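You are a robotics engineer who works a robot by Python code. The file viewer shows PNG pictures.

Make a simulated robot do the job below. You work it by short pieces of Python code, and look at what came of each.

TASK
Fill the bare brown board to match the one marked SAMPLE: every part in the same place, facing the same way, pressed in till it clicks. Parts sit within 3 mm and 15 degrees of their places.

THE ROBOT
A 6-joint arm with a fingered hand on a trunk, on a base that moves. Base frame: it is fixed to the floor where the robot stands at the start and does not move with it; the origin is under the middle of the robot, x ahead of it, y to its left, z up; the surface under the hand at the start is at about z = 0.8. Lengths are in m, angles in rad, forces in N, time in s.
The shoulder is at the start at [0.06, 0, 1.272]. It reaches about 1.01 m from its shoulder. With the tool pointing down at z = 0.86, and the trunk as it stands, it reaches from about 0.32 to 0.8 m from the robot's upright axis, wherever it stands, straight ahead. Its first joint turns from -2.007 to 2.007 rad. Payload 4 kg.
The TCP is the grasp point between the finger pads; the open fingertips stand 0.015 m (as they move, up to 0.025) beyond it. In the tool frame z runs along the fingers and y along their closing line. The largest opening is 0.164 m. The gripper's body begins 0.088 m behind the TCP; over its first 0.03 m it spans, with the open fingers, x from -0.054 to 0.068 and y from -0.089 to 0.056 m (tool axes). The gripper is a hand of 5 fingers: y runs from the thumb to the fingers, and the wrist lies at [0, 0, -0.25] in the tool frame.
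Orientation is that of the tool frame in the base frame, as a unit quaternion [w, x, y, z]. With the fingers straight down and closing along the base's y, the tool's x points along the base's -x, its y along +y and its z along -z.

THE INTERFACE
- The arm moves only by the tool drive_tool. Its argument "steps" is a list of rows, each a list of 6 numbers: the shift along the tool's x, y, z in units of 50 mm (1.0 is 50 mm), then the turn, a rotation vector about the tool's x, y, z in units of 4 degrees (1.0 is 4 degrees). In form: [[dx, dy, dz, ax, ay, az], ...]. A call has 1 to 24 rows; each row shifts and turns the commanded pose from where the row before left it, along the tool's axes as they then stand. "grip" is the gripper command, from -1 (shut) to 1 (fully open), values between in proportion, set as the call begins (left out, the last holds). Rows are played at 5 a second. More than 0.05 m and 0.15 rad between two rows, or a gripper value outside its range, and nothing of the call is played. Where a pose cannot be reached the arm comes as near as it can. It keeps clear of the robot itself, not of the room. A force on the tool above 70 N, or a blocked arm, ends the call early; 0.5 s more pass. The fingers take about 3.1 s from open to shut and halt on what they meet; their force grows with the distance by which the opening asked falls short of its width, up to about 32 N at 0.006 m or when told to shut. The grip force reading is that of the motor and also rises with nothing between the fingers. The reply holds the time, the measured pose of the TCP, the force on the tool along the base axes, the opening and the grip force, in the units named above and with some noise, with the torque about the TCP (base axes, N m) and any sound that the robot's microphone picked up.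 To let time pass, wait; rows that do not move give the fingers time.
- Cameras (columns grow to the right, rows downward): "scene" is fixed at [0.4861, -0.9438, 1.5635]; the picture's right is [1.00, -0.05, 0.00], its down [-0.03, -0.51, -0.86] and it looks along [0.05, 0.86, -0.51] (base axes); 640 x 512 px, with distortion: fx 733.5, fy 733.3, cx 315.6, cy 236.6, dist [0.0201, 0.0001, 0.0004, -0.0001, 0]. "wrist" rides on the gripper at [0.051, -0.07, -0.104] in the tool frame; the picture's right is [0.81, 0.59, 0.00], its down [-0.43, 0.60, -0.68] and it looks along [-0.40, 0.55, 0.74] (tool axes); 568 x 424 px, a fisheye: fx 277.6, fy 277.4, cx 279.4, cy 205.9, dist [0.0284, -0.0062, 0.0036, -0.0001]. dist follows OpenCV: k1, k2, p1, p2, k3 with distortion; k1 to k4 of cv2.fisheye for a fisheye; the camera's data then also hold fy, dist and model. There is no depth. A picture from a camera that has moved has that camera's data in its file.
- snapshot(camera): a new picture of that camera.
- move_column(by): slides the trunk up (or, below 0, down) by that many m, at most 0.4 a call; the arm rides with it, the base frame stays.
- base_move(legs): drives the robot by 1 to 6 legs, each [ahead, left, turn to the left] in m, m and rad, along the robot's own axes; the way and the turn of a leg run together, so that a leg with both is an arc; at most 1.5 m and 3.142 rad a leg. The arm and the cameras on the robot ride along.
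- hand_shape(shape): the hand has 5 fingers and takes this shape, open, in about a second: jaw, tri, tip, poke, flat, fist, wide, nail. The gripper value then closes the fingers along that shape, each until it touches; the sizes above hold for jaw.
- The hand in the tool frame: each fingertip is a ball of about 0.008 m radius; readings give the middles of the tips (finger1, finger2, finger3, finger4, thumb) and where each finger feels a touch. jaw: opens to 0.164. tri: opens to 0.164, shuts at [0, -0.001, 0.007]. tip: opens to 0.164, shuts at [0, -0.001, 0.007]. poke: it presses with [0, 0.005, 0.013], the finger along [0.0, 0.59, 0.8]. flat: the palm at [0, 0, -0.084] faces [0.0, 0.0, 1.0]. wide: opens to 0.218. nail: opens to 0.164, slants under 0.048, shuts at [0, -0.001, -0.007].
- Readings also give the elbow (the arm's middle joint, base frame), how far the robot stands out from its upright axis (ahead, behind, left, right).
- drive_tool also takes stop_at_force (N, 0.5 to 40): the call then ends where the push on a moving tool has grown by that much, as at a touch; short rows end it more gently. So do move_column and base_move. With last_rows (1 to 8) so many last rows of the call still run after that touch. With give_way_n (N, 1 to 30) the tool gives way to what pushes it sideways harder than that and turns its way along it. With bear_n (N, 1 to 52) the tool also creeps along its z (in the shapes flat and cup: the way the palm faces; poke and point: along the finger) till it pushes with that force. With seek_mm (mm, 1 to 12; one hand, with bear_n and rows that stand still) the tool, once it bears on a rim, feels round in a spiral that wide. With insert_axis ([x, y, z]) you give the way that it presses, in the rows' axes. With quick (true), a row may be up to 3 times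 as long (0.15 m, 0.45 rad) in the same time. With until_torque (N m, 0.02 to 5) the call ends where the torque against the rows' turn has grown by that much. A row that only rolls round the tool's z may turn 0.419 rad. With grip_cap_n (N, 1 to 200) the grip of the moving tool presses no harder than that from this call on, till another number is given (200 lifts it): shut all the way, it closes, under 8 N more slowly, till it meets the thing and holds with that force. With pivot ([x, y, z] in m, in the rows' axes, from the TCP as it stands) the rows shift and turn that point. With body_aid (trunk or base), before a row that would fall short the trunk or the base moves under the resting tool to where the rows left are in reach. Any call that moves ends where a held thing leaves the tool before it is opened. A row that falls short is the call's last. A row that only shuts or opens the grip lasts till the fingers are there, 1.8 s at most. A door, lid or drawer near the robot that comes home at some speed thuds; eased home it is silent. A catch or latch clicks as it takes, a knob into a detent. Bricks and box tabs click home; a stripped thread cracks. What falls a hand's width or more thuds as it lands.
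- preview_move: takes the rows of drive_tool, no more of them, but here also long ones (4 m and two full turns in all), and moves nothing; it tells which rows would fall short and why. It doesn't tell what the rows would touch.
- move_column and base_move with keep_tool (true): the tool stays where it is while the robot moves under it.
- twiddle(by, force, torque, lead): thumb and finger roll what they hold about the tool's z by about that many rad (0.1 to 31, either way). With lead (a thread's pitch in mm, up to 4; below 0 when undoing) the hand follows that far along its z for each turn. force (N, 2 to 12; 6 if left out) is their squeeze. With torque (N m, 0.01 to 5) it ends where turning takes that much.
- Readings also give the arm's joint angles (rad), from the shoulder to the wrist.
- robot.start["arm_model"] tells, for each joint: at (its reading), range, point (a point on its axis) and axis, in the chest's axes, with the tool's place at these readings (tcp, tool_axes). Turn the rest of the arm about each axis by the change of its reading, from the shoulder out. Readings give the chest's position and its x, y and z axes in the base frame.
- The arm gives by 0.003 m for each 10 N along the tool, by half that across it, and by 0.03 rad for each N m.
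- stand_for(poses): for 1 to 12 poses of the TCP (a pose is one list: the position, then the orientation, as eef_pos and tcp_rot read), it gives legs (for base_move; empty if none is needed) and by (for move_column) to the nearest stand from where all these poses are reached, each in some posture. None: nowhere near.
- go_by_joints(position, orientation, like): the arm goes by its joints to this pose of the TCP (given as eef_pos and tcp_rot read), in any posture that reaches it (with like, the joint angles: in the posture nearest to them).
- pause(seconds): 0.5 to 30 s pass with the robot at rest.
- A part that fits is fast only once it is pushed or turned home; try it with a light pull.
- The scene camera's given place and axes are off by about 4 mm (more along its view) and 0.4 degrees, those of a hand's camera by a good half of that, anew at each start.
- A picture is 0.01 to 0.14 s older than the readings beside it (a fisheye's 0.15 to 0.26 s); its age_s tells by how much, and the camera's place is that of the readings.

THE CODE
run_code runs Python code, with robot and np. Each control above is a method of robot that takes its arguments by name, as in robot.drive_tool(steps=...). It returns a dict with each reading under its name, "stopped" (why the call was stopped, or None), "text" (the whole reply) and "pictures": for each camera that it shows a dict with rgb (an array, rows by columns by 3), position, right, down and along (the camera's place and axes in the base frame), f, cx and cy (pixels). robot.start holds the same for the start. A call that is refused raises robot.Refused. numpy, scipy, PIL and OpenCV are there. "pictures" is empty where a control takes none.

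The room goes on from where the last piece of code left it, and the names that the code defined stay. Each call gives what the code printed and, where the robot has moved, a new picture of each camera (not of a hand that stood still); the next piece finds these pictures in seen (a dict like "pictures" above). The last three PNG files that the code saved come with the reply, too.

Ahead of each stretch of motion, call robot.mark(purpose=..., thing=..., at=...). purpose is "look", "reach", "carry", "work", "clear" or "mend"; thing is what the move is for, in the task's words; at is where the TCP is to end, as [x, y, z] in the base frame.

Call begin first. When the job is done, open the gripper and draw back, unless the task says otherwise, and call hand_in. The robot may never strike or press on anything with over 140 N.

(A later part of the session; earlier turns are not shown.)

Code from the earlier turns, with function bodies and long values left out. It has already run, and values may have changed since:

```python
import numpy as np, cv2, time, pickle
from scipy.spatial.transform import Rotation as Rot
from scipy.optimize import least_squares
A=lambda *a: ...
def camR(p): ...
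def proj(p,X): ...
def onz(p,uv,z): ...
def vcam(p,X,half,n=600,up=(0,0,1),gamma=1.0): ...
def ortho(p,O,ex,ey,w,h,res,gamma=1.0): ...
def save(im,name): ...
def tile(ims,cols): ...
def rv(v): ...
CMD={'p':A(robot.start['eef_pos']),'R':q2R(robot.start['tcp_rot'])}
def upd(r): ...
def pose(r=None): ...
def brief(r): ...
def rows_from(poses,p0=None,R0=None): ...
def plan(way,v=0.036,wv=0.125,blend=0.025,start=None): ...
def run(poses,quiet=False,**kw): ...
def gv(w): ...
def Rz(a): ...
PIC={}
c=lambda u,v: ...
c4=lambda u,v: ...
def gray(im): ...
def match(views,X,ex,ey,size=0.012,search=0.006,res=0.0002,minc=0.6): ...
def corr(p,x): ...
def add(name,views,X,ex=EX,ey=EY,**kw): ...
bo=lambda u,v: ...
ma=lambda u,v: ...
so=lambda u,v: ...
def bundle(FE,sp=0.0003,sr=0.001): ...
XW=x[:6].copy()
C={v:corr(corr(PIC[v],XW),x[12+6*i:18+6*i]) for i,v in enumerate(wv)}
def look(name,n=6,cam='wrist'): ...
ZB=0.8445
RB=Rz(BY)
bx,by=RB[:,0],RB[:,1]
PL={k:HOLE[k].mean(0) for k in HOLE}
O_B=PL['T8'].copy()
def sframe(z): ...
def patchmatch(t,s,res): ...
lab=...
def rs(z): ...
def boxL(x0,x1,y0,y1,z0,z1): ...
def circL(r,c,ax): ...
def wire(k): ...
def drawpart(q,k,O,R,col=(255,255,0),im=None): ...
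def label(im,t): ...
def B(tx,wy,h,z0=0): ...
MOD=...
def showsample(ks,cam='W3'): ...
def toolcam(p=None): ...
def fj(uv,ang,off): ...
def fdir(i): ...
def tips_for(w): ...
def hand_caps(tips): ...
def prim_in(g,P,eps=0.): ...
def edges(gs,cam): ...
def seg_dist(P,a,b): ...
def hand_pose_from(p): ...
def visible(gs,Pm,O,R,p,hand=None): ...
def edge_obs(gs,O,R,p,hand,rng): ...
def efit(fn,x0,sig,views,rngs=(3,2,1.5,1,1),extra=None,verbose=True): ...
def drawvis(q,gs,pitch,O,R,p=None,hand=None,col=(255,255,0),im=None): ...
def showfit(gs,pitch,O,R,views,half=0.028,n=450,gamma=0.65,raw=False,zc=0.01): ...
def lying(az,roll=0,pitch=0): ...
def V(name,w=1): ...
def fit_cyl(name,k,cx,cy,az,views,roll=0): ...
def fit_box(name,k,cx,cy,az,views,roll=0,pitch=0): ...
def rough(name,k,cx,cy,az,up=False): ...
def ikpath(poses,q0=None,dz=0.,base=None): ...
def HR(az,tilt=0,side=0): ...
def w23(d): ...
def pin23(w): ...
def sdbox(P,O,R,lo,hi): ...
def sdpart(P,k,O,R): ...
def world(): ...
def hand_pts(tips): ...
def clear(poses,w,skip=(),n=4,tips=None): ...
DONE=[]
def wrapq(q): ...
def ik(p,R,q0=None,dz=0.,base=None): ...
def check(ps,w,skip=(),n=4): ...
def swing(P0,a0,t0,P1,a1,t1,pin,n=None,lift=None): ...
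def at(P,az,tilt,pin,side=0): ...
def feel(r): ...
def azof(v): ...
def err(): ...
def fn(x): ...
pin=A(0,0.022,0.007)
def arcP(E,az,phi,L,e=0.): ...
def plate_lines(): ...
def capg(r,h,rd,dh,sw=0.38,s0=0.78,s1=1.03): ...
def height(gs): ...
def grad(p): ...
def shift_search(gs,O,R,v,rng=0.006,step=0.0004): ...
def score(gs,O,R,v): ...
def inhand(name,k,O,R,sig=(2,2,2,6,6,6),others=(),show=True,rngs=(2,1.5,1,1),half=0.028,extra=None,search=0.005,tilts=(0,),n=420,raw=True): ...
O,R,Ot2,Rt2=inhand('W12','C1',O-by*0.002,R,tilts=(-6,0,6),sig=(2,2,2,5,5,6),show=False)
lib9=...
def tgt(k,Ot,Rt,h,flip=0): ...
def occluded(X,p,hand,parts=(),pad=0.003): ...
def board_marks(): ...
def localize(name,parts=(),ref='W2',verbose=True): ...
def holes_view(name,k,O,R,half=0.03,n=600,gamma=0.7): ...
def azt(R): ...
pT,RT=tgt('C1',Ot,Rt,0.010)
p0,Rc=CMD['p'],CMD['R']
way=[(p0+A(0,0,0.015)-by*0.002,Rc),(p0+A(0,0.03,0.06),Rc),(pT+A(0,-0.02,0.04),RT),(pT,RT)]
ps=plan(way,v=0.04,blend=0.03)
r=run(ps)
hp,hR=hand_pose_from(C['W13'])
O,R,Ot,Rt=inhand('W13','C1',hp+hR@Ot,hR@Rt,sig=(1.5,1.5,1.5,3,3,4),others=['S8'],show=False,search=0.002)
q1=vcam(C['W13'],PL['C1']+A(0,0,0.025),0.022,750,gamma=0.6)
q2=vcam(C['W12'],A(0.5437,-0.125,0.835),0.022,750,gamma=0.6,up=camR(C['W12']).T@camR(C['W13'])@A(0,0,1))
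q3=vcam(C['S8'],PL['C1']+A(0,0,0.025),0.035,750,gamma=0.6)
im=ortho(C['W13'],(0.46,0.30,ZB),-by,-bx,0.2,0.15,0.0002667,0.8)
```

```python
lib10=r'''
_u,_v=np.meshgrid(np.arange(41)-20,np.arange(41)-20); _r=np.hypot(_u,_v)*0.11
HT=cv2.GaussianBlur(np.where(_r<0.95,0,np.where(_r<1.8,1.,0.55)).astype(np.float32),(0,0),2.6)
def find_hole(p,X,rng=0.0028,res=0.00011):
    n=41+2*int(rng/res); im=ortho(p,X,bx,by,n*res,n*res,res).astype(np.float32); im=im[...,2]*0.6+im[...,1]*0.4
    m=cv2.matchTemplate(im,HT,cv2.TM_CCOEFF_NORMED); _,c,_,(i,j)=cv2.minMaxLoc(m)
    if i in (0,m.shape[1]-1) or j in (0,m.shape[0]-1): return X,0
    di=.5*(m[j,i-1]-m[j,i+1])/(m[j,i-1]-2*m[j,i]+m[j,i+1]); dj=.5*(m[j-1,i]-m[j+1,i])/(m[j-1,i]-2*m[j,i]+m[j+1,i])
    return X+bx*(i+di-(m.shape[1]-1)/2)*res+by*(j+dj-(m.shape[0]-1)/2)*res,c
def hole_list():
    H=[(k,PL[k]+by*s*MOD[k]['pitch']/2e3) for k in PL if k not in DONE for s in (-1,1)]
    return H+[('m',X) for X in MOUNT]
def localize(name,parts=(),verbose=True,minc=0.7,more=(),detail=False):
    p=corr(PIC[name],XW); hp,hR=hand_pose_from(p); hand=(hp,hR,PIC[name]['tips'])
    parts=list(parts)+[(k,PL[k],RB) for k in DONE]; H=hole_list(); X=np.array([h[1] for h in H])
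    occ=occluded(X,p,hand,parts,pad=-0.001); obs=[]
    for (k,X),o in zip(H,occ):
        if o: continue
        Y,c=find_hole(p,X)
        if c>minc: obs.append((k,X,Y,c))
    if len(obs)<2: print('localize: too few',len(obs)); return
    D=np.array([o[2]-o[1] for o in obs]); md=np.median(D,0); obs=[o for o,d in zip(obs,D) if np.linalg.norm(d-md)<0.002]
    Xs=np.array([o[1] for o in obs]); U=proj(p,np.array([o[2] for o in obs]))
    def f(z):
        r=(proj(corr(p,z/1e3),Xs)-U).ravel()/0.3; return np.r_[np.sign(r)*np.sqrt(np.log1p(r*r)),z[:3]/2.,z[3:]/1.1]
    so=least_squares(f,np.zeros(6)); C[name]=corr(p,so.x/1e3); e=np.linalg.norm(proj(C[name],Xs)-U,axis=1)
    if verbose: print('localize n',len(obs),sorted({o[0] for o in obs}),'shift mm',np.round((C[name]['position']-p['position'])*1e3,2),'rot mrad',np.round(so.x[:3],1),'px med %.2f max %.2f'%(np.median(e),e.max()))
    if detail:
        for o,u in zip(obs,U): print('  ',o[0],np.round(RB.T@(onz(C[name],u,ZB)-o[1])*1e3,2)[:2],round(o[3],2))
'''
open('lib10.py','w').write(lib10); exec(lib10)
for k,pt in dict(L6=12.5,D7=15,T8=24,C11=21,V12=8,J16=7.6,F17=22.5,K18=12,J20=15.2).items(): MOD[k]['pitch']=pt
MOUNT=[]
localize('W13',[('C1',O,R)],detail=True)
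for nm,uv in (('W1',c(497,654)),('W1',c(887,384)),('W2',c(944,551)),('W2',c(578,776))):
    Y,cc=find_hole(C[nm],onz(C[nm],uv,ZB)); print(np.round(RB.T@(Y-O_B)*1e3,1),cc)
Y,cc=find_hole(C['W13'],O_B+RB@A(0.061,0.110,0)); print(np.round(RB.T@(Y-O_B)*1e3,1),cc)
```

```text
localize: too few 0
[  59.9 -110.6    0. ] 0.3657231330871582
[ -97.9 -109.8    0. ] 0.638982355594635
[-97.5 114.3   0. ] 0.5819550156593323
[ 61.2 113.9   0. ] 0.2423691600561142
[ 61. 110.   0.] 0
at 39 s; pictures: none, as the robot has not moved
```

```python
p=corr(PIC['W13'],XW)
ims=[]
for k,s in (('C2',-1),('Q3',1),('Q3',-1),('D7',1),('D7',-1),('L9',1)):
    X=PL[k]+by*s*MOD[k]['pitch']/2e3; ims.append(ortho(p,X,bx,by,0.012,0.012,0.00005)); Y,cc=find_hole(p,X,0.004); print(k,np.round((Y-X)*1e3,2),cc)
print(occluded(np.array([PL['C2'],PL['Q3'],PL['D7']]),p,(*hand_pose_from(p),PIC['W13']['tips']),[],pad=-0.001))
save(tile(ims,6),'a.png')
```

```text
C2 [-2.44  0.86  0.  ] 0.6641512513160706
Q3 [-2.53  0.11  0.  ] 0.6731249094009399
Q3 [-2.55 -0.13  0.  ] 0.6837851405143738
D7 [-2.67  0.43  0.  ] 0.6591222882270813
D7 [-2.69  0.5   0.  ] 0.6723760962486267
L9 [-2.84 -0.25  0.  ] 0.5835562348365784
[False False False]
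at 39 s; pictures: a.png
```

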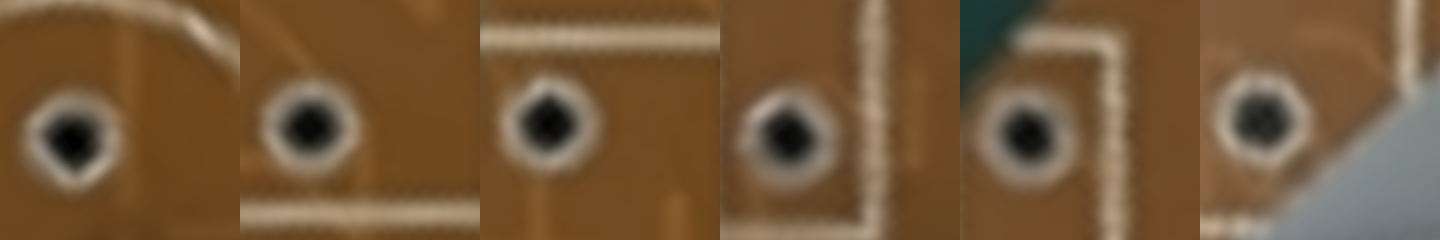

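```python
_u,_v=np.meshgrid(np.arange(41)-20,np.arange(41)-20); _r=np.hypot(_u,_v)*0.14
HT=cv2.GaussianBlur(np.where(_r<1.3,0,np.where(_r<2.3,1.,0.4)).astype(np.float32),(0,0),2.2)
lib10=lib10.replace('*0.11','*0.14').replace('_r<0.95','_r<1.3').replace('_r<1.8,1.,0.55','_r<2.3,1.,0.4').replace('(0,0),2.6','(0,0),2.2').replace('rng=0.0028,res=0.00011','rng=0.0036,res=0.00014').replace('z[3:]/1.1','z[3:]/1.5')
open('lib10.py','w').write(lib10); exec(lib10)
for nm,uv in (('W1',c(497,654)),('W1',c(887,384)),('W2',c(944,551)),('W2',c(578,776))):
    Y,cc=find_hole(C[nm],onz(C[nm],uv,ZB)); print(np.round(RB.T@(Y-O_B)*1e3,1),cc)
localize('W13',[('C1',O,R)],detail=True)
Y,cc=find_hole(C['W13'],O_B+RB@A(0.061,0.113,0)); print(np.round(RB.T@(Y-O_B)*1e3,1),cc)
hp,hR=hand_pose_from(C['W13']); print('hand-cmd',hp-CMD['p'],np.degrees(Rot.from_matrix(hR@CMD['R'].T).as_rotvec()))
MOD['C1']['g']=capg(10.5,34.2,7.3,0.9,0.42,0.72,1.03)
O,R,Ot,Rt=inhand('W13','C1',hp+hR@Ot,hR@Rt@Rz(-18),sig=(1.5,1.5,1.5,4,4,8),others=['S8'],show=False,search=0.002,tilts=(-5,0,5))
print('off',RB.T@(O-PL['C1']))
save(tile([holes_view('W13','C1',O,R),holes_view('S8','C1',O,R)],2),'a.png')
```

```text
[  60.4 -110.7    0. ] 0.40744176506996155
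[ -98.  -109.8    0. ] 0.8318473100662231
[-97.5 114.1   0. ] 0.6326124668121338
[ 61.1 113.7   0. ] 0.23003530502319336
localize n 8 ['C2', 'D7', 'L14', 'L9', 'Q3'] shift mm [ 2.16 -0.48 -1.59] rot mrad [-0.1 -0.3 -1.9] px med 0.19 max 0.40
   C2 [0.05 0.24] 0.95
   Q3 [-0.13 -0.1 ] 0.96
   Q3 [-0.06 -0.09] 0.96
   D7 [0.14 0.02] 0.95
   D7 [ 0.12 -0.05] 0.94
   L9 [0.01 0.03] 0.96
   L14 [-0.12 -0.04] 0.75
   L14 [-0.08 -0.01] 0.9
[ 61.3 113.7   0. ] 0.7602719068527222
hand-cmd [ 0.0013  0.001  -0.0007] [-0.1488 -0.0322 -0.0843]
 score 0.73 base [0.4831 0.3558 0.8524] axis [0.0472 0.0927 0.9945] yaz 81.8 | tool: base [ 4.4 28.7 31.1] axis [-0.1141 -0.4945 -0.8616]
off [ 0.0014 -0.0025  0.0079]
at 39 s; pictures: a.png
```

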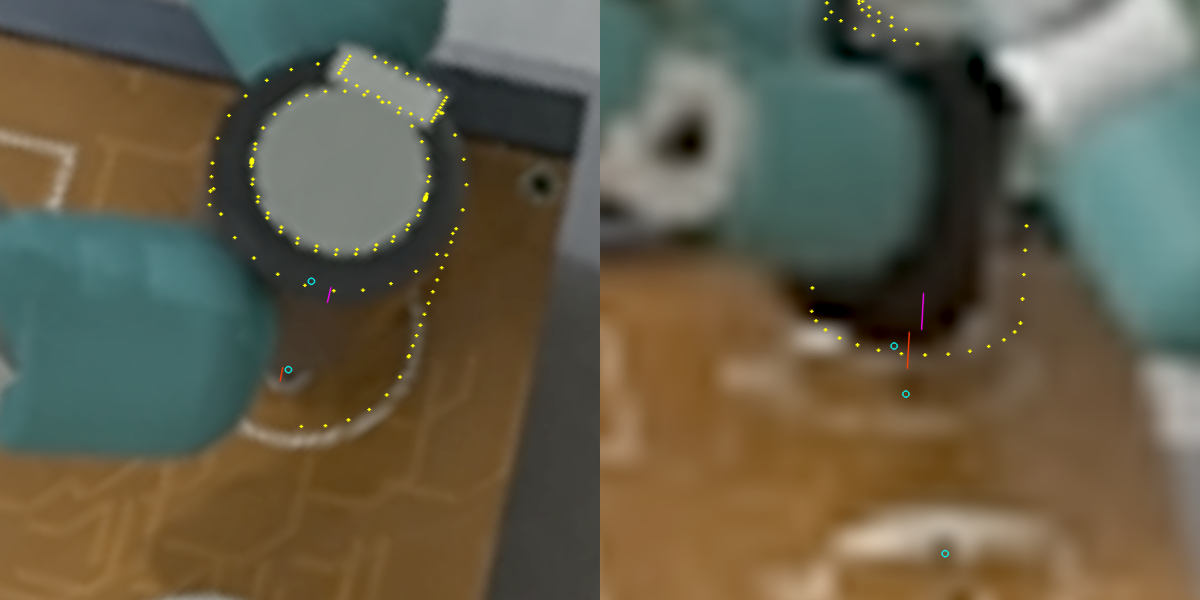

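```python
lib11=r'''
def hullpts(gs):
    P=[]
    for g in gs:
        if g[0]=='b': P+=[A(x,y,z) for x in g[1:3] for y in g[3:5] for z in g[5:7]]
        elif g[0]=='c': P+=list(circL(g[1],(0,0,g[2]),'z')*1e3)+list(circL(g[1],(0,0,g[3]),'z')*1e3)
        else: P+=list(circL(g[1],(-g[3]/2,0,g[2]),'x')*1e3)+list(circL(g[1],(g[3]/2,0,g[2]),'x')*1e3)
    return np.array(P)/1e3
from scipy.spatial import ConvexHull
def sil(q,pts,gs,sd=0.35):
    """picked outline points in the virtual picture q -> residual function"""
    H=hullpts(gs); pts=A(pts)
    def f(O,R):
        eq=ConvexHull(proj(q,O+H@R.T)).equations; mm=np.linalg.norm(O-q['position'])/q['f']*1e3
        return (pts@eq[:,:2].T+eq[:,2]).max(1)*mm/sd
    return f
def pts_res(q,pairs,sd=0.3):
    Pm=A([a for a,b in pairs])/1e3; U=A([b for a,b in pairs])
    return lambda O,R:((proj(q,O+Pm@R.T)-U)*np.linalg.norm(O-q['position'])/q['f']*1e3/sd).ravel()
def both(*fs): return lambda O,R:np.concatenate([np.atleast_1d(f(O,R)) for f in fs])
'''
open('lib11.py','w').write(lib11); exec(lib11)
qa=vcam(C['W13'],PL['C1']+A(0,0,0.008),0.03,600); qb=vcam(C['S8'],PL['C1']+A(0,0,0.008),0.03,600)
g1=MOD['C1']['g'][:1]
ex=both(sil(qa,[(290,376),(322,366),(346,342)],g1,0.6),sil(qb,[(387,200),(381,260),(374,305),(340,335),(300,344),(250,333),(200,303)],g1,0.3))
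O,R,Ot,Rt=inhand('W13','C1',O+A(-0.003,0.003,0.001),rv([0.09,0.06,0])@R,sig=(2,2,2,6,6,8),show=False,search=0,extra=ex,rngs=(1.5,1,1,1))
print('off',RB.T@(O-PL['C1']),np.round(ex(O,R),1),'pinch in part',R.T@(hp+hR@pin-O))
save(tile([holes_view('W13','C1',O,R),holes_view('S8','C1',O,R)],2),'a.png')
```

```text
fit [-0.35  0.37 -0.18  1.24  5.    3.84] sd [0.1  0.34 0.29 0.89 0.35 0.89] n [136]
 score 0.70 base [0.4783 0.3597 0.8534] axis [ 0.1904 -0.0276  0.9813] yaz 85.7 | tool: base [ 0.9 32.7 27.8] axis [-0.0064 -0.6249 -0.7806]
off [-0.0029  0.0019  0.0089] [ 0.2  0.1 -0.9 -2.6 -0.1  1.   0.3  1.3 -0.1 -2.6] pinch in part [-0.0046  0.0008  0.023 ]
at 39 s; pictures: a.png
```

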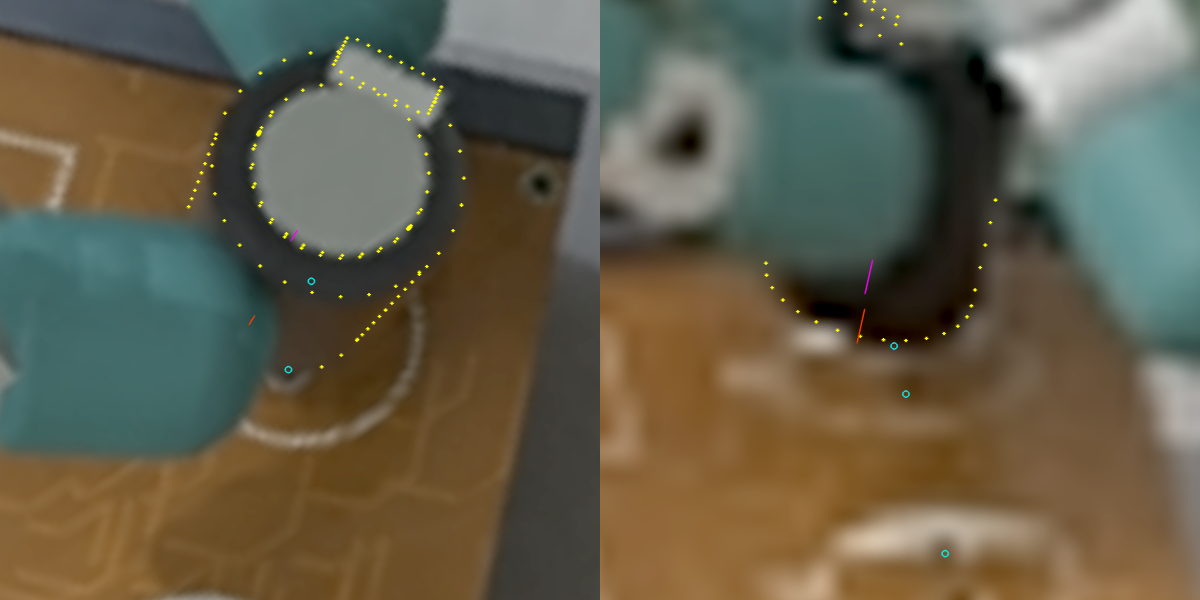

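```python
def corrected(pT,RT,name):
    hp,hR=hand_pose_from(C[name]); cp,cR=PIC[name]['cmd']
    return pT+(cp-hp), RT@hR.T@cR
pT,RT=tgt('C1',Ot,Rt,0.0065); print(azt(RT))
pC,RC=corrected(pT,RT,'W13')
ps=plan([(pC,RC)],v=0.01,wv=0.08); check(ps,0.038)
r=run(ps); feel(r)
look('W14',12); look('S9',10,'scene'); hp,hR=hand_pose_from(C['W14'])
localize('W14',[('C1',hp+hR@Ot,hR@Rt)]); hp,hR=hand_pose_from(C['W14']); print('hand-cmd',hp-CMD['p'],np.degrees(Rot.from_matrix(hR@CMD['R'].T).as_rotvec()))
O,R=hp+hR@Ot,hR@Rt; print('off',RB.T@(O-PL['C1']),R[:,2],azof(R[:,1]))
save(tile([holes_view('W14','C1',O,R),holes_view('S9','C1',O,R)],2),'a.png')
```

```text
(-173.64757876859596, 38.67858034465912)
6 rows; q [-0.89  0.87  0.    2.02 -2.07  0.51 -0.35] err 0.0001 worst (np.float64(0.55), 5, array([-0.89,  0.87,  0.  ,  2.02, -2.07,  0.51, -0.35]))
  clear [(22.2, 'board', 'f2.0', 5), (57.0, 'bin', 'f3.2', 5), (67.7, 'table', 'f2.0', 5), (84.5, 'L6', 'f2.0', 5)]
t 40.5 p [0.4873 0.358  0.8956] err mm [-0.8 -0.7  1.7] deg [-0.2 -0.1 -0. ] F [-0.1, 0.3, -0.6] w 0.038 gf 0.0 stop None {'touch': [None, [0.0102, 0.0197, 0.0085], [-0.0099, 0.0197, 0.0072], None, None], "joints allow a turn about the tool's z of": [3.316, -2.618]}
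{'moment': [0.02, 0.0, -0.02], 'fingertips': [[0.1111, -0.0363, -0.0099], [0.0164, 0.0219, 0.0052], [-0.0157, 0.0219, 0.0069], [-0.1132, -0.0362, -0.0108], [-0.0001, -0.0269, 0.0082]]}
localize n 12 ['C11', 'C2', 'C5', 'D7', 'K18', 'L14', 'L6', 'L9', 'Q3'] shift mm [ 1.83  0.4  -0.75] rot mrad [ 0.4 -0.6  0.1] px med 0.19 max 0.79
hand-cmd [0.0017 0.0011 0.0004] [-0.1616 -0.0977 -0.0414]
off [ 0.0003 -0.0001  0.0076] [-0.0005  0.0009  0.9999] 96.98350903882755
at 41 s; pictures: scene, wrist, a.png
```

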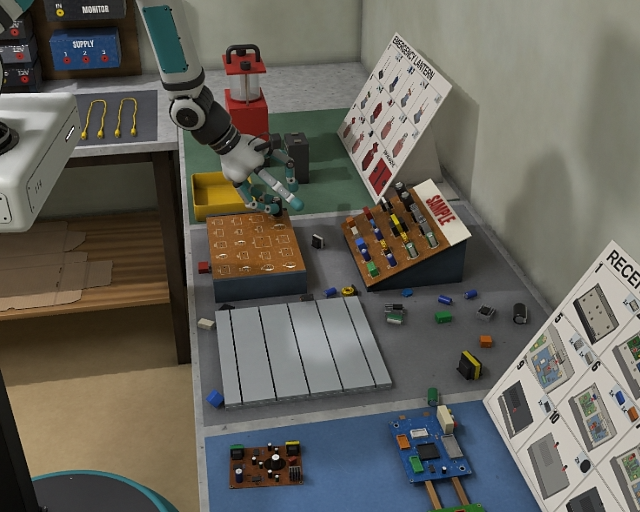

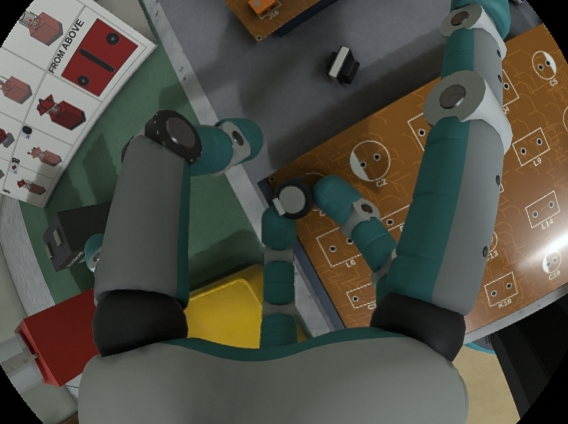

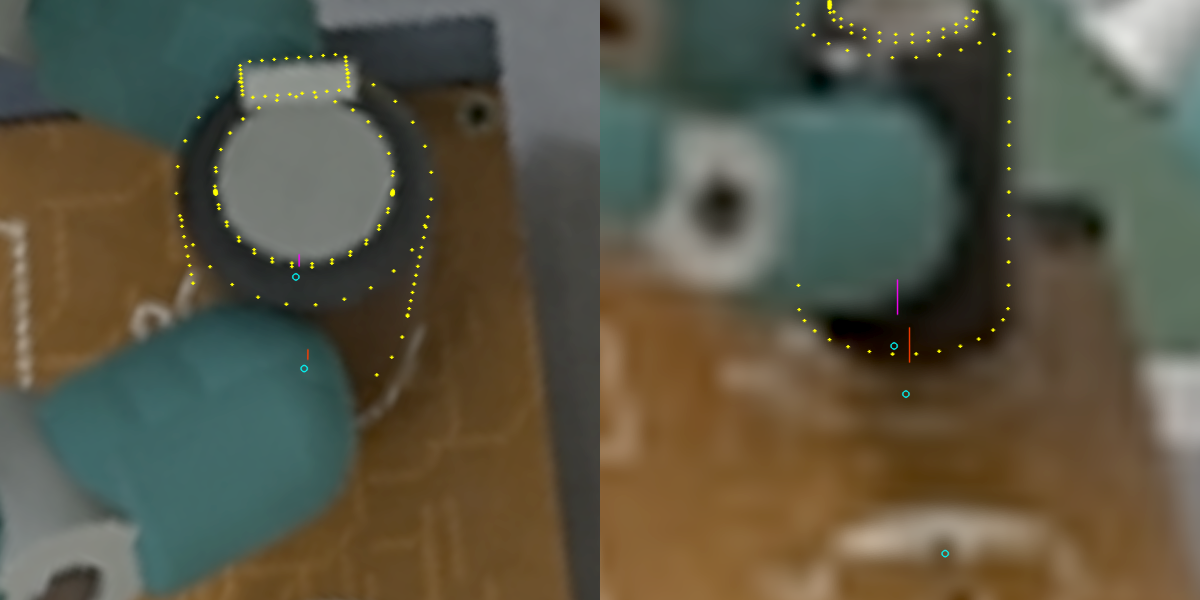

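```python
look('W14',24); localize('W14',[('C1',O,R)]); look('S9',20,'scene')
def stretch(im,lo=10,hi=120,g=0.8): return (255*np.clip((im.astype(float)-lo)/(hi-lo),0,1)**g).astype(np.uint8)
qa=vcam(C['W14'],PL['C1']+A(0,0,0.015),0.024,720); qb=vcam(C['S9'],PL['C1']+A(0,0,0.02),0.03,720)
save(tile([stretch(qa['rgb'],5,80),stretch(qb['rgb'],5,120)],2),'a.png')
```

```text
localize n 12 ['C11', 'C2', 'C5', 'D7', 'K18', 'L14', 'L6', 'L9', 'Q3'] shift mm [ 1.83  0.4  -0.75] rot mrad [ 0.4 -0.6  0.1] px med 0.19 max 0.79
at 41 s; pictures: a.png
```

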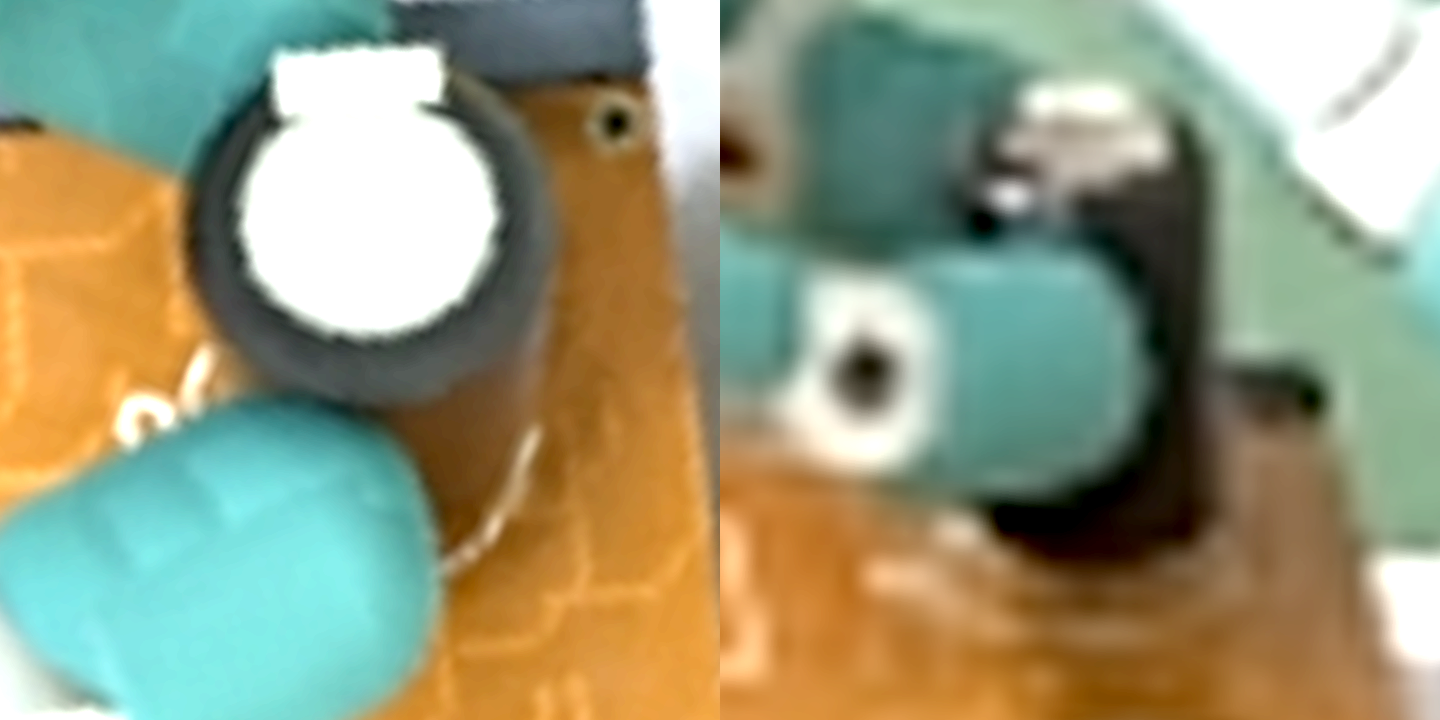

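```python
MOD['C1']['g']=capg(10.5,34.2,7.3,0.9,0.45,0.68,1.0); g1=MOD['C1']['g'][:1]
ex=both(sil(qa,[(212,343),(538,424),(549,330)],g1,0.2),sil(qa,[(505,495),(465,545)],g1,0.8),sil(qb,[(491,200),(493,350),(494,490),(450,553),(380,568),(290,537)],g1,0.35))
O,R,Ot,Rt=inhand('W14','C1',O,R,sig=(2,2,2,6,6,8),show=False,search=0,extra=ex,rngs=(1.5,1,1,1))
print('off',RB.T@(O-PL['C1']),np.round(ex(O,R),1),'pinch in part',R.T@(hp+hR@pin-O))
save(tile([holes_view('W14','C1',O,R),holes_view('S9','C1',O,R)],2),'a.png')
```

```text
fit [ 0.79 -0.51 -0.91 -3.58 -1.85 -1.22] sd [0.07 0.25 0.29 0.71 0.32 0.71] n [136]
 score 0.73 base [0.4832 0.3566 0.8512] axis [-0.0395  0.0593  0.9974] yaz 95.7 | tool: base [ 2.6 32.3 29.3] axis [-0.0688 -0.5979 -0.7985]
off [ 0.0016 -0.0017  0.0067] [-0.6  0.7  1.9 -0.5  0.4 -0.7 -1.7 -2.8  0.6  1.5 -2.4] pinch in part [-0.0051  0.0009  0.0241]
at 41 s; pictures: a.png
```

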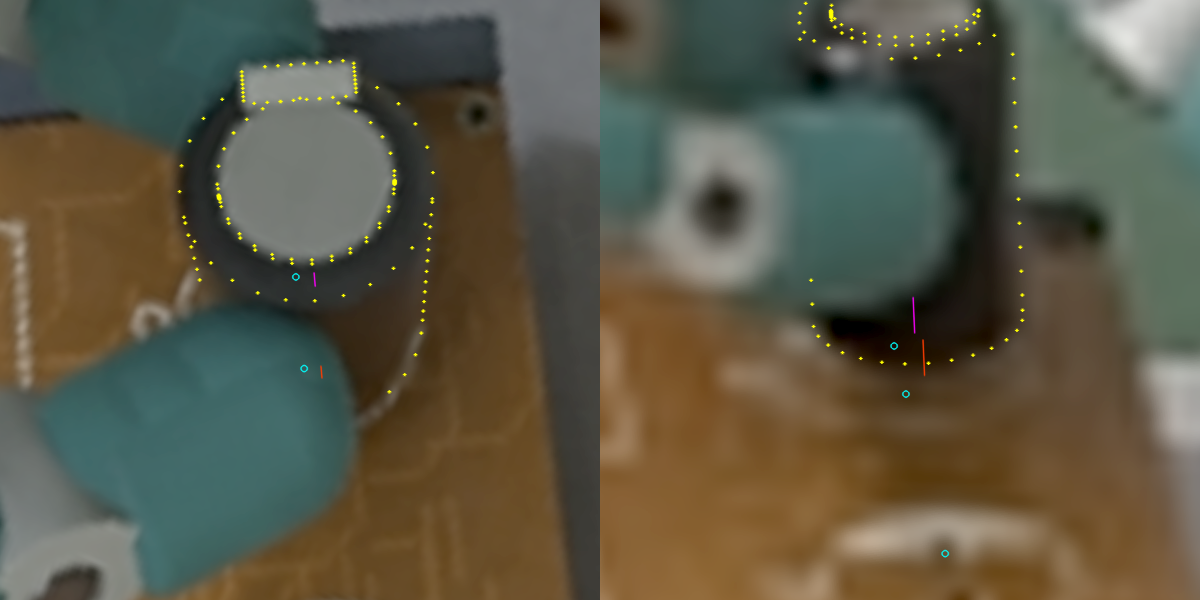

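```python
Ot_=Ot+A(-0.0005,0.0001,-0.0003); Rt_=rv([0,-0.02,0])@Rt; print(Rt_[:,2])
ps=[corrected(*tgt('C1',Ot_,Rt_,h),'W14') for h in (0.0062,0.0058,0.0056,0.0045,0.0033,0.002,0.002,0.002)]
robot.mark(purpose='work',thing='black capacitor C1',at=list(ps[-1][0]))
r=run(ps,stop_at_force=2.5); feel(r)
look('W15',12); look('S10',10,'scene'); hp,hR=hand_pose_from(C['W15'])
localize('W15',[('C1',hp+hR@Ot,hR@Rt)]); hp,hR=hand_pose_from(C['W15']); print('hand-cmd',hp-CMD['p'])
O,R=hp+hR@Ot,hR@Rt; print('off',RB.T@(O-PL['C1']),R[:,2],azof(R[:,1]))
save(tile([holes_view('W15','C1',O,R),holes_view('S10','C1',O,R)],2),'a.png')
```

```text
[-0.0528 -0.5979 -0.7997]
t 42.4 p [0.4861 0.3565 0.8912] err mm [0. 0. 0.] deg [0. 0. 0.] F [-0.5, 0.5, 1.3] w 0.0385 gf 0.1 stop stopped in row 7: the force on the tool changed by as much as was asked; the commanded pose now lies on the row's line, as far along as the tool got {'touch': [None, [0.0103, 0.0206, 0.0069], [-0.0099, 0.0201, 0.0066], None, None], "joints allow a turn about the tool's z of": [3.142, -2.618], 'stopped in row 7': "the force on the tool changed by as much as was asked; the commanded pose now lies on the row's line, as far along as the tool got"}
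{'moment': [0.01, 0.02, -0.03], 'fingertips': [[0.1111, -0.0363, -0.0099], [0.0164, 0.0219, 0.0052], [-0.0156, 0.0215, 0.0053], [-0.1132, -0.0362, -0.0108], [-0.0001, -0.0269, 0.0082]]}
localize n 13 ['C11', 'C19', 'C2', 'D7', 'K18', 'L14', 'L6', 'L9', 'Q3', 'Q4'] shift mm [ 1.26 -0.76 -0.36] rot mrad [-0.2  0.3 -1.5] px med 0.16 max 0.79
hand-cmd [ 0.0031  0.0023 -0.0001]
off [-0.0004 -0.0006  0.0037] [-0.0026  0.0147  0.9997] 96.10901359605162
at 42 s; pictures: scene, wrist, a.png
```

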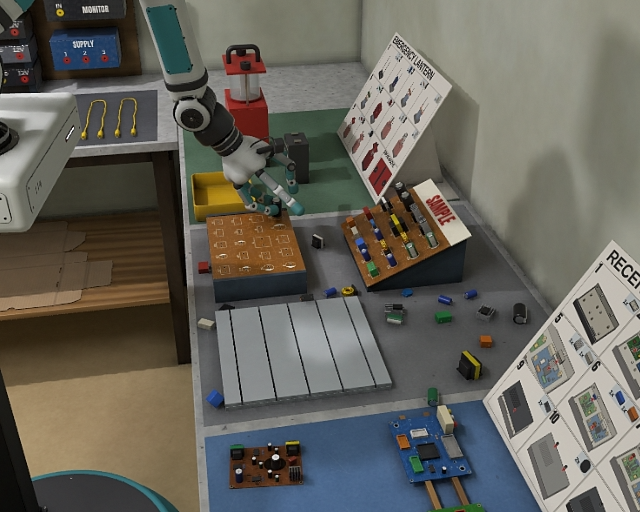

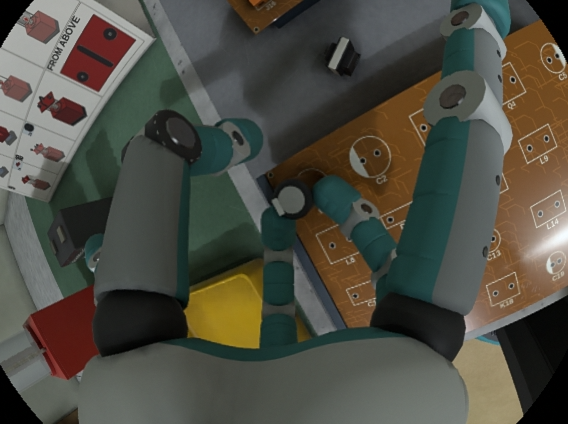

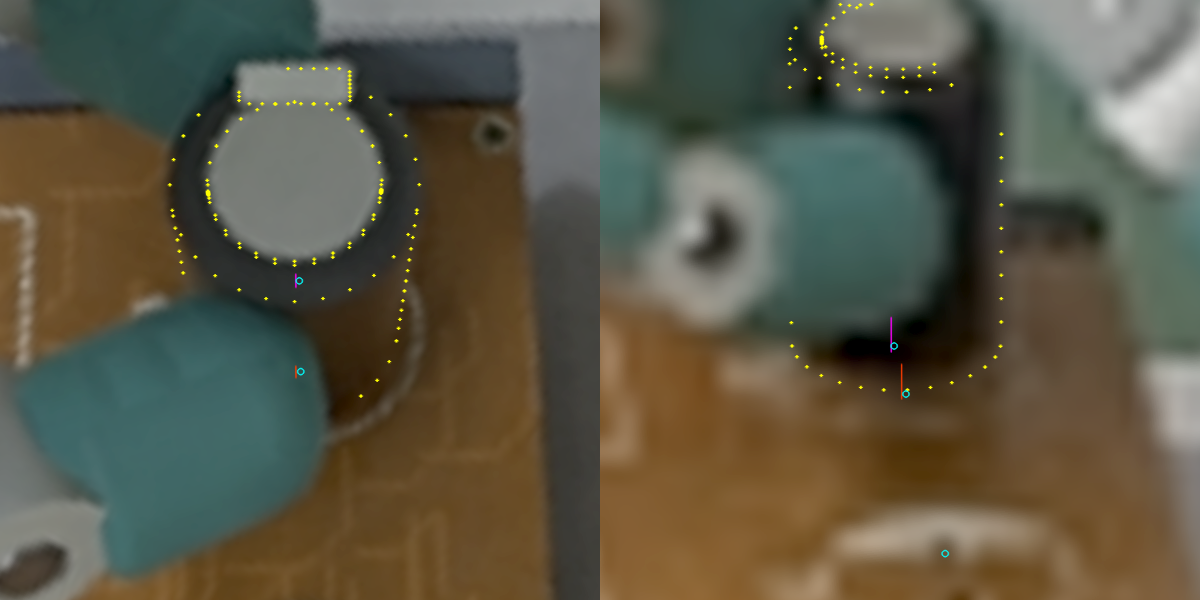

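```python
look('W15',30); localize('W15',[('C1',O,R)]); look('S10',24,'scene')
qa=vcam(C['W15'],PL['C1']+A(0,0,0.006),0.018,720); qb=vcam(C['S10'],PL['C1']+A(0,0,0.015),0.03,720)
f=qa['rgb'].astype(float); ratio=(f[...,2]+1)/(f[...,1]+1); ratio=np.repeat((255*np.clip((ratio-0.3)/0.7,0,1)).astype(np.uint8)[...,None],3,2)
save(tile([stretch(qa['rgb'],3,60),ratio,stretch(qb['rgb'],5,120)],3),'a.png')
```

```text
localize n 13 ['C11', 'C19', 'C2', 'D7', 'K18', 'L14', 'L6', 'L9', 'Q3', 'Q4'] shift mm [ 1.26 -0.76 -0.36] rot mrad [-0.2  0.3 -1.5] px med 0.17 max 0.78
at 42 s; pictures: none, as the robot has not moved
```

```python
im=tile([stretch(qa['rgb'],3,60),ratio,stretch(qb['rgb'],5,120)],3); save(cv2.resize(im,(1800,600),interpolation=cv2.INTER_AREA),'a.png')
```

```text
at 42 s; pictures: a.png
```

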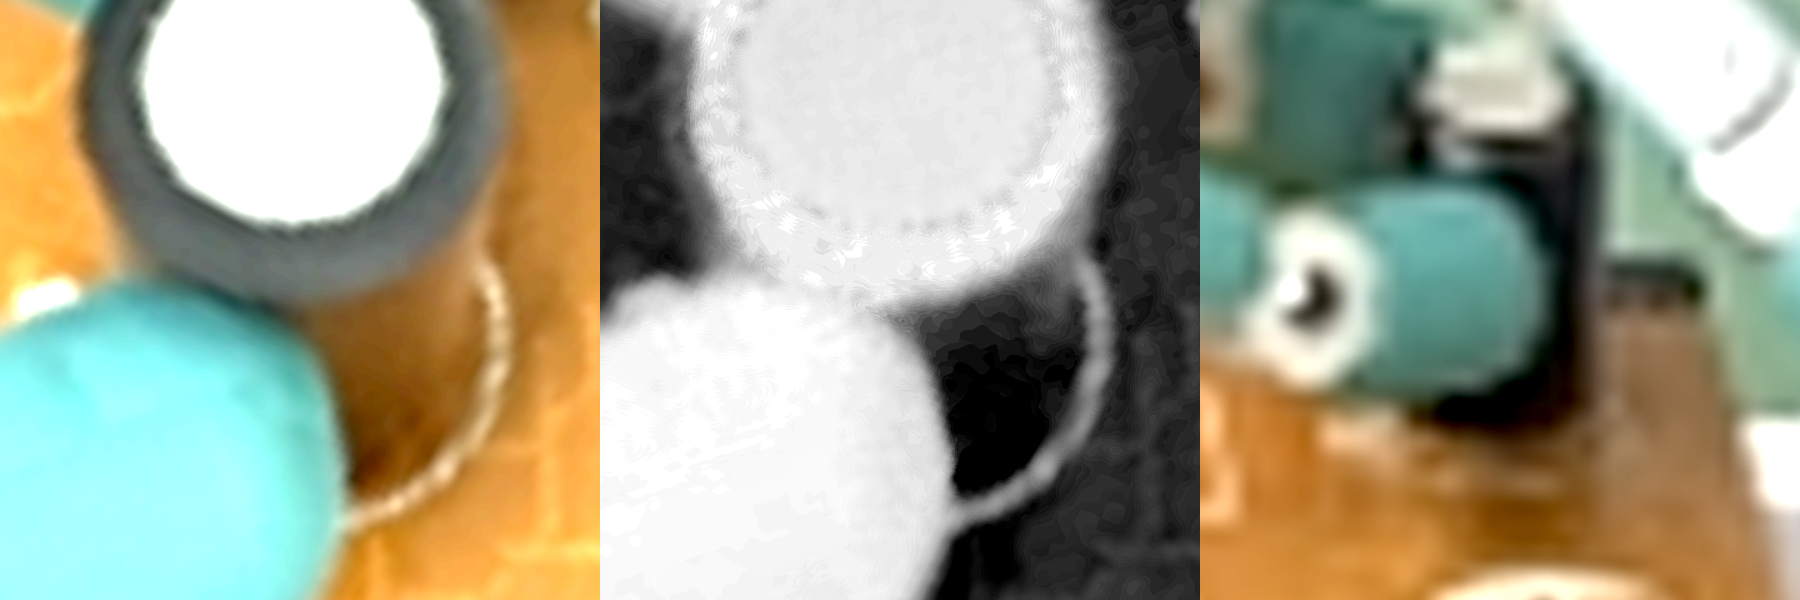

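```python
def run(poses,quiet=False,**kw):
    for i in range(0,len(poses),24):
        ch=poses[i:i+24]; p0,Rp=CMD['p'],CMD['R']
        r=upd(robot.drive_tool(steps=rows_from(ch),**kw))
        if 'bear_n' in kw or 'give_way_n' in kw: CMD['p'],CMD['R']=pose(r)
        elif r['stopped']:
            import re
            m=re.search(r'row (\d+)',r['stopped']); j=min(int(m.group(1)),len(ch))-1 if m else len(ch)-1
            pts=[(p0,Rp)]+ch; p,R=pose(r); best=None
            for a in range(max(0,j-3),j+1):
                (pa,Ra),(pb,Rb)=pts[a],pts[a+1]; d=pb-pa; s=np.clip((p-pa)@d/max(d@d,1e-12),0,1); q=pa+s*d
                if best is None or np.linalg.norm(q-p)<best[0]: best=(np.linalg.norm(q-p),q,Ra@rv(Rot.from_matrix(Ra.T@Rb).as_rotvec()*s))
            CMD['p'],CMD['R']=best[1],best[2]
        else: CMD['p'],CMD['R']=ch[-1]
        if r['stopped']: break
    if not quiet: brief(r)
    return r
def brief(r):
    p,R=pose(r); skip={'stopped','text','t','eef_pos','tcp_rot','wrist_force','moment','width','grasp_force','shape','fingertips','joint angles','elbow','trunk travel left (down, up)','robot x, y, heading','stands out','chest position','chest axes','pictures',"joints allow a turn about the tool's z of"}
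    ex={k:v for k,v in r.items() if k not in skip and not k.startswith('stopped')}
    if 'touch' in ex: ex['touch']={i+1:np.round(A(t)*1e3,1).tolist() for i,t in enumerate(ex['touch']) if t}
    print('t',r['t'],'p',p,'err',np.round((p-CMD['p'])*1e3,1),'F',r['wrist_force'],'w',r['width'],'gf',r['grasp_force'],('STOP '+r['stopped'][:90]) if r['stopped'] else '',ex)
def feel(r): print('  tips',np.round(A(r['fingertips'])[[1,2,4]]*1e3,1).tolist(),'q',r['joint angles'])
CMD['R']=ps[-1][1]; CMD['p']=A(ps[-1][0][0],ps[-1][0][1],CMD['p'][2])
p0=CMD['p'].copy(); Rc=CMD['R']
r=run([(p0-A(0,0,d),Rc) for d in (0.001,0.002,0.002,0.002,0.002,0.002)]); feel(r)
look('W16',12); look('S11',10,'scene'); hp,hR=hand_pose_from(C['W16'])
localize('W16',[('C1',hp+hR@Ot,hR@Rt)]); hp,hR=hand_pose_from(C['W16']); print('hand-cmd',hp-CMD['p'])
O,R=hp+hR@Ot,hR@Rt; print('off',RB.T@(O-PL['C1']),R[:,2],azof(R[:,1]))
save(tile([holes_view('W16','C1',O,R),holes_view('S11','C1',O,R,half=0.04)],2),'a.png')
```

```text
t 44.0 p [0.4872 0.3573 0.8894] err [-1.1 -0.6  0.2] F [-0.8, 0.1, 2.3] w 0.0385 gf 0.0  {'mean force': [-0.45, 0.53, 3.02], 'touch': {2: [9.0, 19.7, 8.3], 3: [-9.8, 19.4, 7.5]}}
  tips [[16.4, 21.9, 5.2], [-15.6, 21.5, 5.3], [-0.1, -26.9, 8.2]] q [-0.866, 0.857, 0.0, 2.037, -2.175, 0.473, -0.251]
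localize n 12 ['C11', 'C19', 'C2', 'D7', 'K18', 'L14', 'L6', 'L9', 'Q3'] shift mm [ 1.94  0.56 -1.1 ] rot mrad [ 0.2 -0.4 -0.3] px med 0.19 max 0.67
hand-cmd [0.0008 0.0011 0.0003]
off [-0.0005 -0.0002  0.0022] [-0.0026  0.0148  0.9997] 96.08524597766679
at 44 s; pictures: scene, wrist, a.png
```

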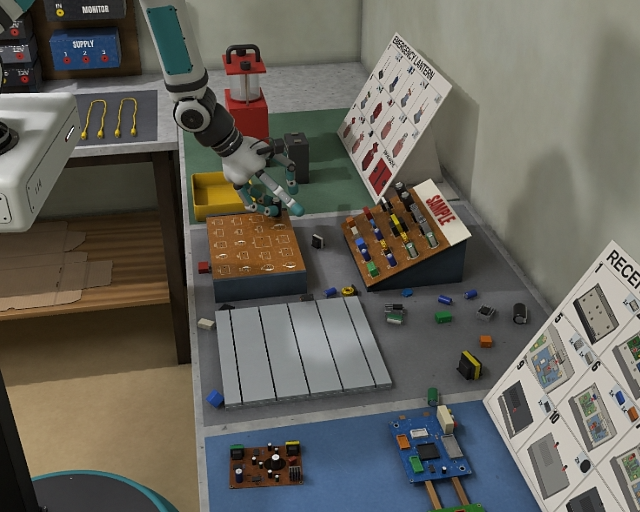

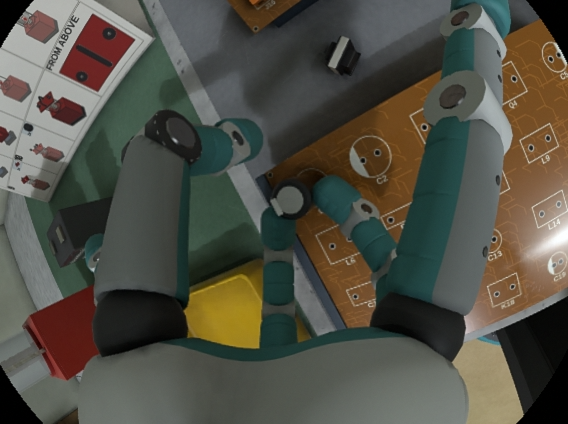

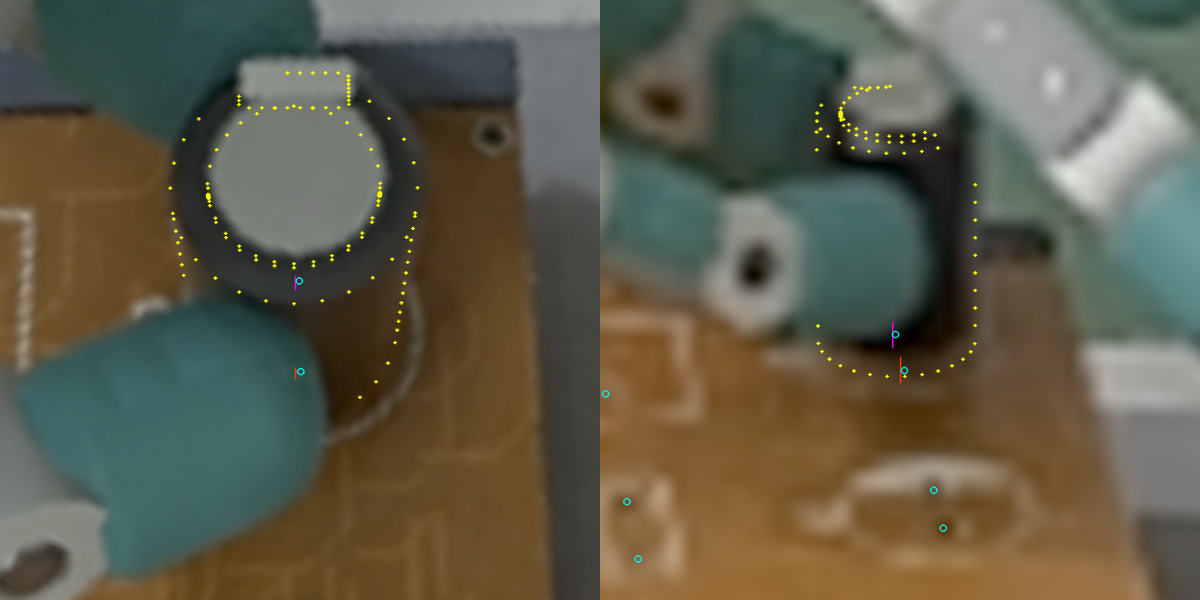

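```python
p0=CMD['p'].copy(); Rc=CMD['R']
sh=-by*0.0012
robot.mark(purpose='mend',thing='black capacitor C1',at=list(p0+sh))
r=run([(p0+A(0,0,0.002),Rc),(p0+A(0,0,0.003)+sh*0.7,Rc),(p0+A(0,0,0.003)+sh,Rc),(p0+A(0,0,0.0015)+sh,Rc),(p0+sh,Rc)]+[(p0+sh-A(0,0,0.001),Rc)]*5); feel(r)
look('W17',12); look('S12',10,'scene'); hp,hR=hand_pose_from(C['W17'])
localize('W17',[('C1',hp+hR@Ot,hR@Rt)]); hp,hR=hand_pose_from(C['W17']); print('hand-cmd',hp-CMD['p'])
O,R=PL['C1']+A(0,0,0.0045),RB
save(tile([holes_view('W17','C1',O,R),holes_view('S12','C1',O,R,half=0.04)],2),'a.png')
```

```text
t 46.1 p [0.4874 0.3558 0.8888] err [-1.1 -1.   0.6] F [-0.1, -0.9, -0.9] w 0.0382 gf 0.0  {'mean force': [0.1, -0.27, 0.52], 'touch': {2: [9.4, 20.5, 7.8], 3: [-8.2, 20.7, 7.9]}}
  tips [[16.4, 21.9, 5.2], [-16.1, 23.5, 7.4], [-0.1, -26.9, 8.2]] q [-0.862, 0.859, 0.0, 2.039, -2.185, 0.476, -0.241]
localize n 12 ['C11', 'C19', 'C2', 'D7', 'K18', 'L14', 'L6', 'L9', 'Q3'] shift mm [ 2.37 -0.06 -1.08] rot mrad [ 0.6 -0.2  0.5] px med 0.19 max 0.80
hand-cmd [ 0.001   0.0003 -0.    ]
at 46 s; pictures: scene, wrist, a.png
```

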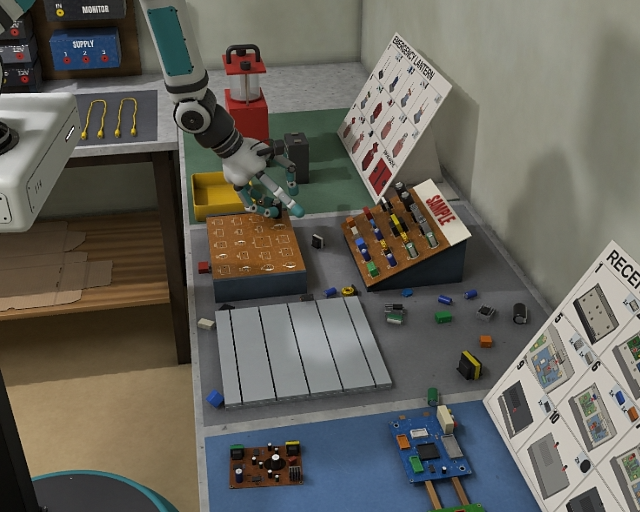

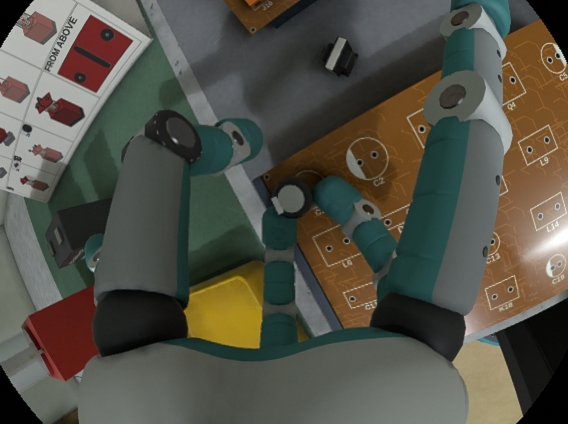

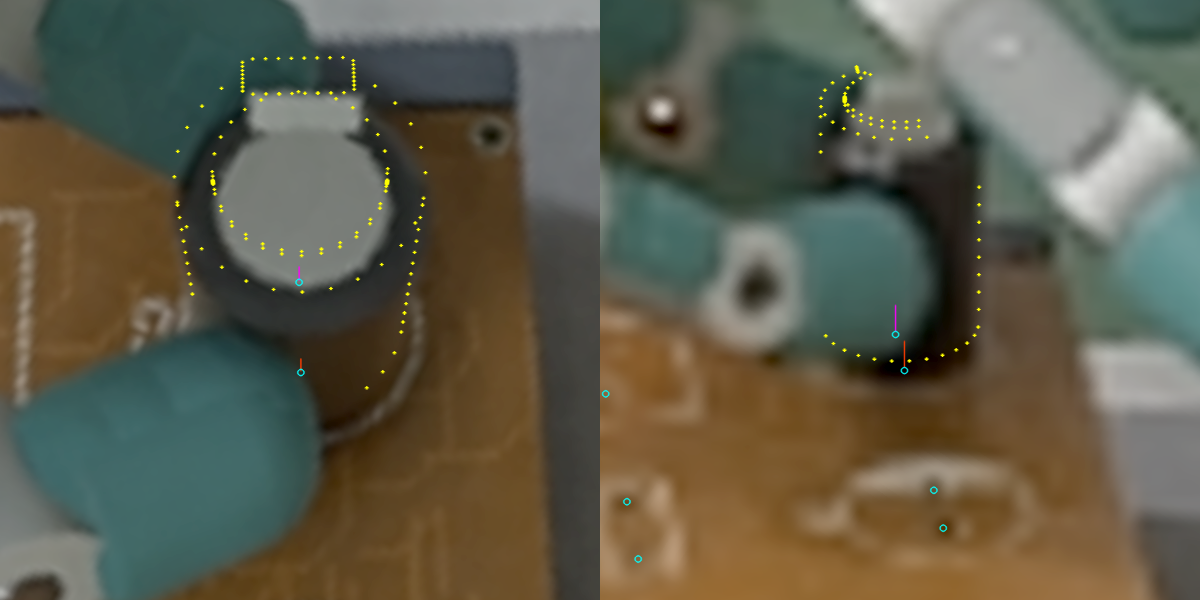

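```python
p0=CMD['p'].copy(); Rc=CMD['R']; sh=by*0.0014
robot.mark(purpose='work',thing='black capacitor C1',at=list(p0+sh-A(0,0,0.003)))
r=run([(p0+sh*0.5-A(0,0,0.001),Rc),(p0+sh-A(0,0,0.002),Rc)]+[(p0+sh-A(0,0,0.003),Rc)]*5); feel(r)
look('W18',12); look('S13',10,'scene'); hp,hR=hand_pose_from(C['W18'])
localize('W18',[('C1',PL['C1'],RB)]); hp,hR=hand_pose_from(C['W18']); print('hand-cmd',hp-CMD['p'])
def seat(k,name,sname,flip=0,show=True):
    gs=MOD[k]['g']; Rp=RB@Rz(flip)
    def fn(x): return gs,PL[k]+RB@A(x[3],x[4],x[0])/1e3,rv(RB@np.radians([x[1],x[2],x[5]]))@Rp
    vs=[V(n) for n in (name,sname) if n]; best=None
    for h0 in (0,2,4):
        x=efit(fn,[h0,0,0,0,0,0],[2,3,3,0.4,0.4,4],vs,rngs=(2,1.5,1,1),verbose=False); sc=sum(score(*fn(x),v) for v in vs)
        if best is None or sc>best[0]: best=(sc,x)
    x=best[1]; print('seat',k,'gap %.1f tilt %.1f %.1f off %.1f %.1f yaw %.1f'%tuple(x),'score %.2f'%best[0])
    if show: save(tile([holes_view(n,k,*fn(x)[1:],half=0.032,n=500) for n in (name,sname) if n],2),'a.png')
    return x
seat('C1','W18','S13')
```

```text
t 47.8 p [0.4868 0.3578 0.8863] err [-1.5 -0.3  1.1] F [-0.5, -0.6, 1.1] w 0.0378 gf 0.1  {'mean force': [-0.06, -0.73, 1.07], 'touch': {2: [10.1, 20.0, 8.7], 3: [-8.7, 19.9, 8.0]}}
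  tips [[15.8, 21.9, 7.1], [-15.2, 21.9, 5.8], [-0.1, -26.9, 8.2]] q [-0.864, 0.866, 0.0, 2.032, -2.182, 0.478, -0.243]
localize n 12 ['C11', 'C2', 'D7', 'K18', 'L14', 'L6', 'L9', 'Q3', 'Q4'] shift mm [ 1.73  0.71 -0.49] rot mrad [-0.6 -0.2 -1.2] px med 0.24 max 0.78
hand-cmd [0.0009 0.0004 0.0005]
seat C1 gap 0.7 tilt -0.8 1.4 off -0.1 -0.2 yaw -0.6 score 1.45
at 48 s; pictures: scene, wrist, a.png
```

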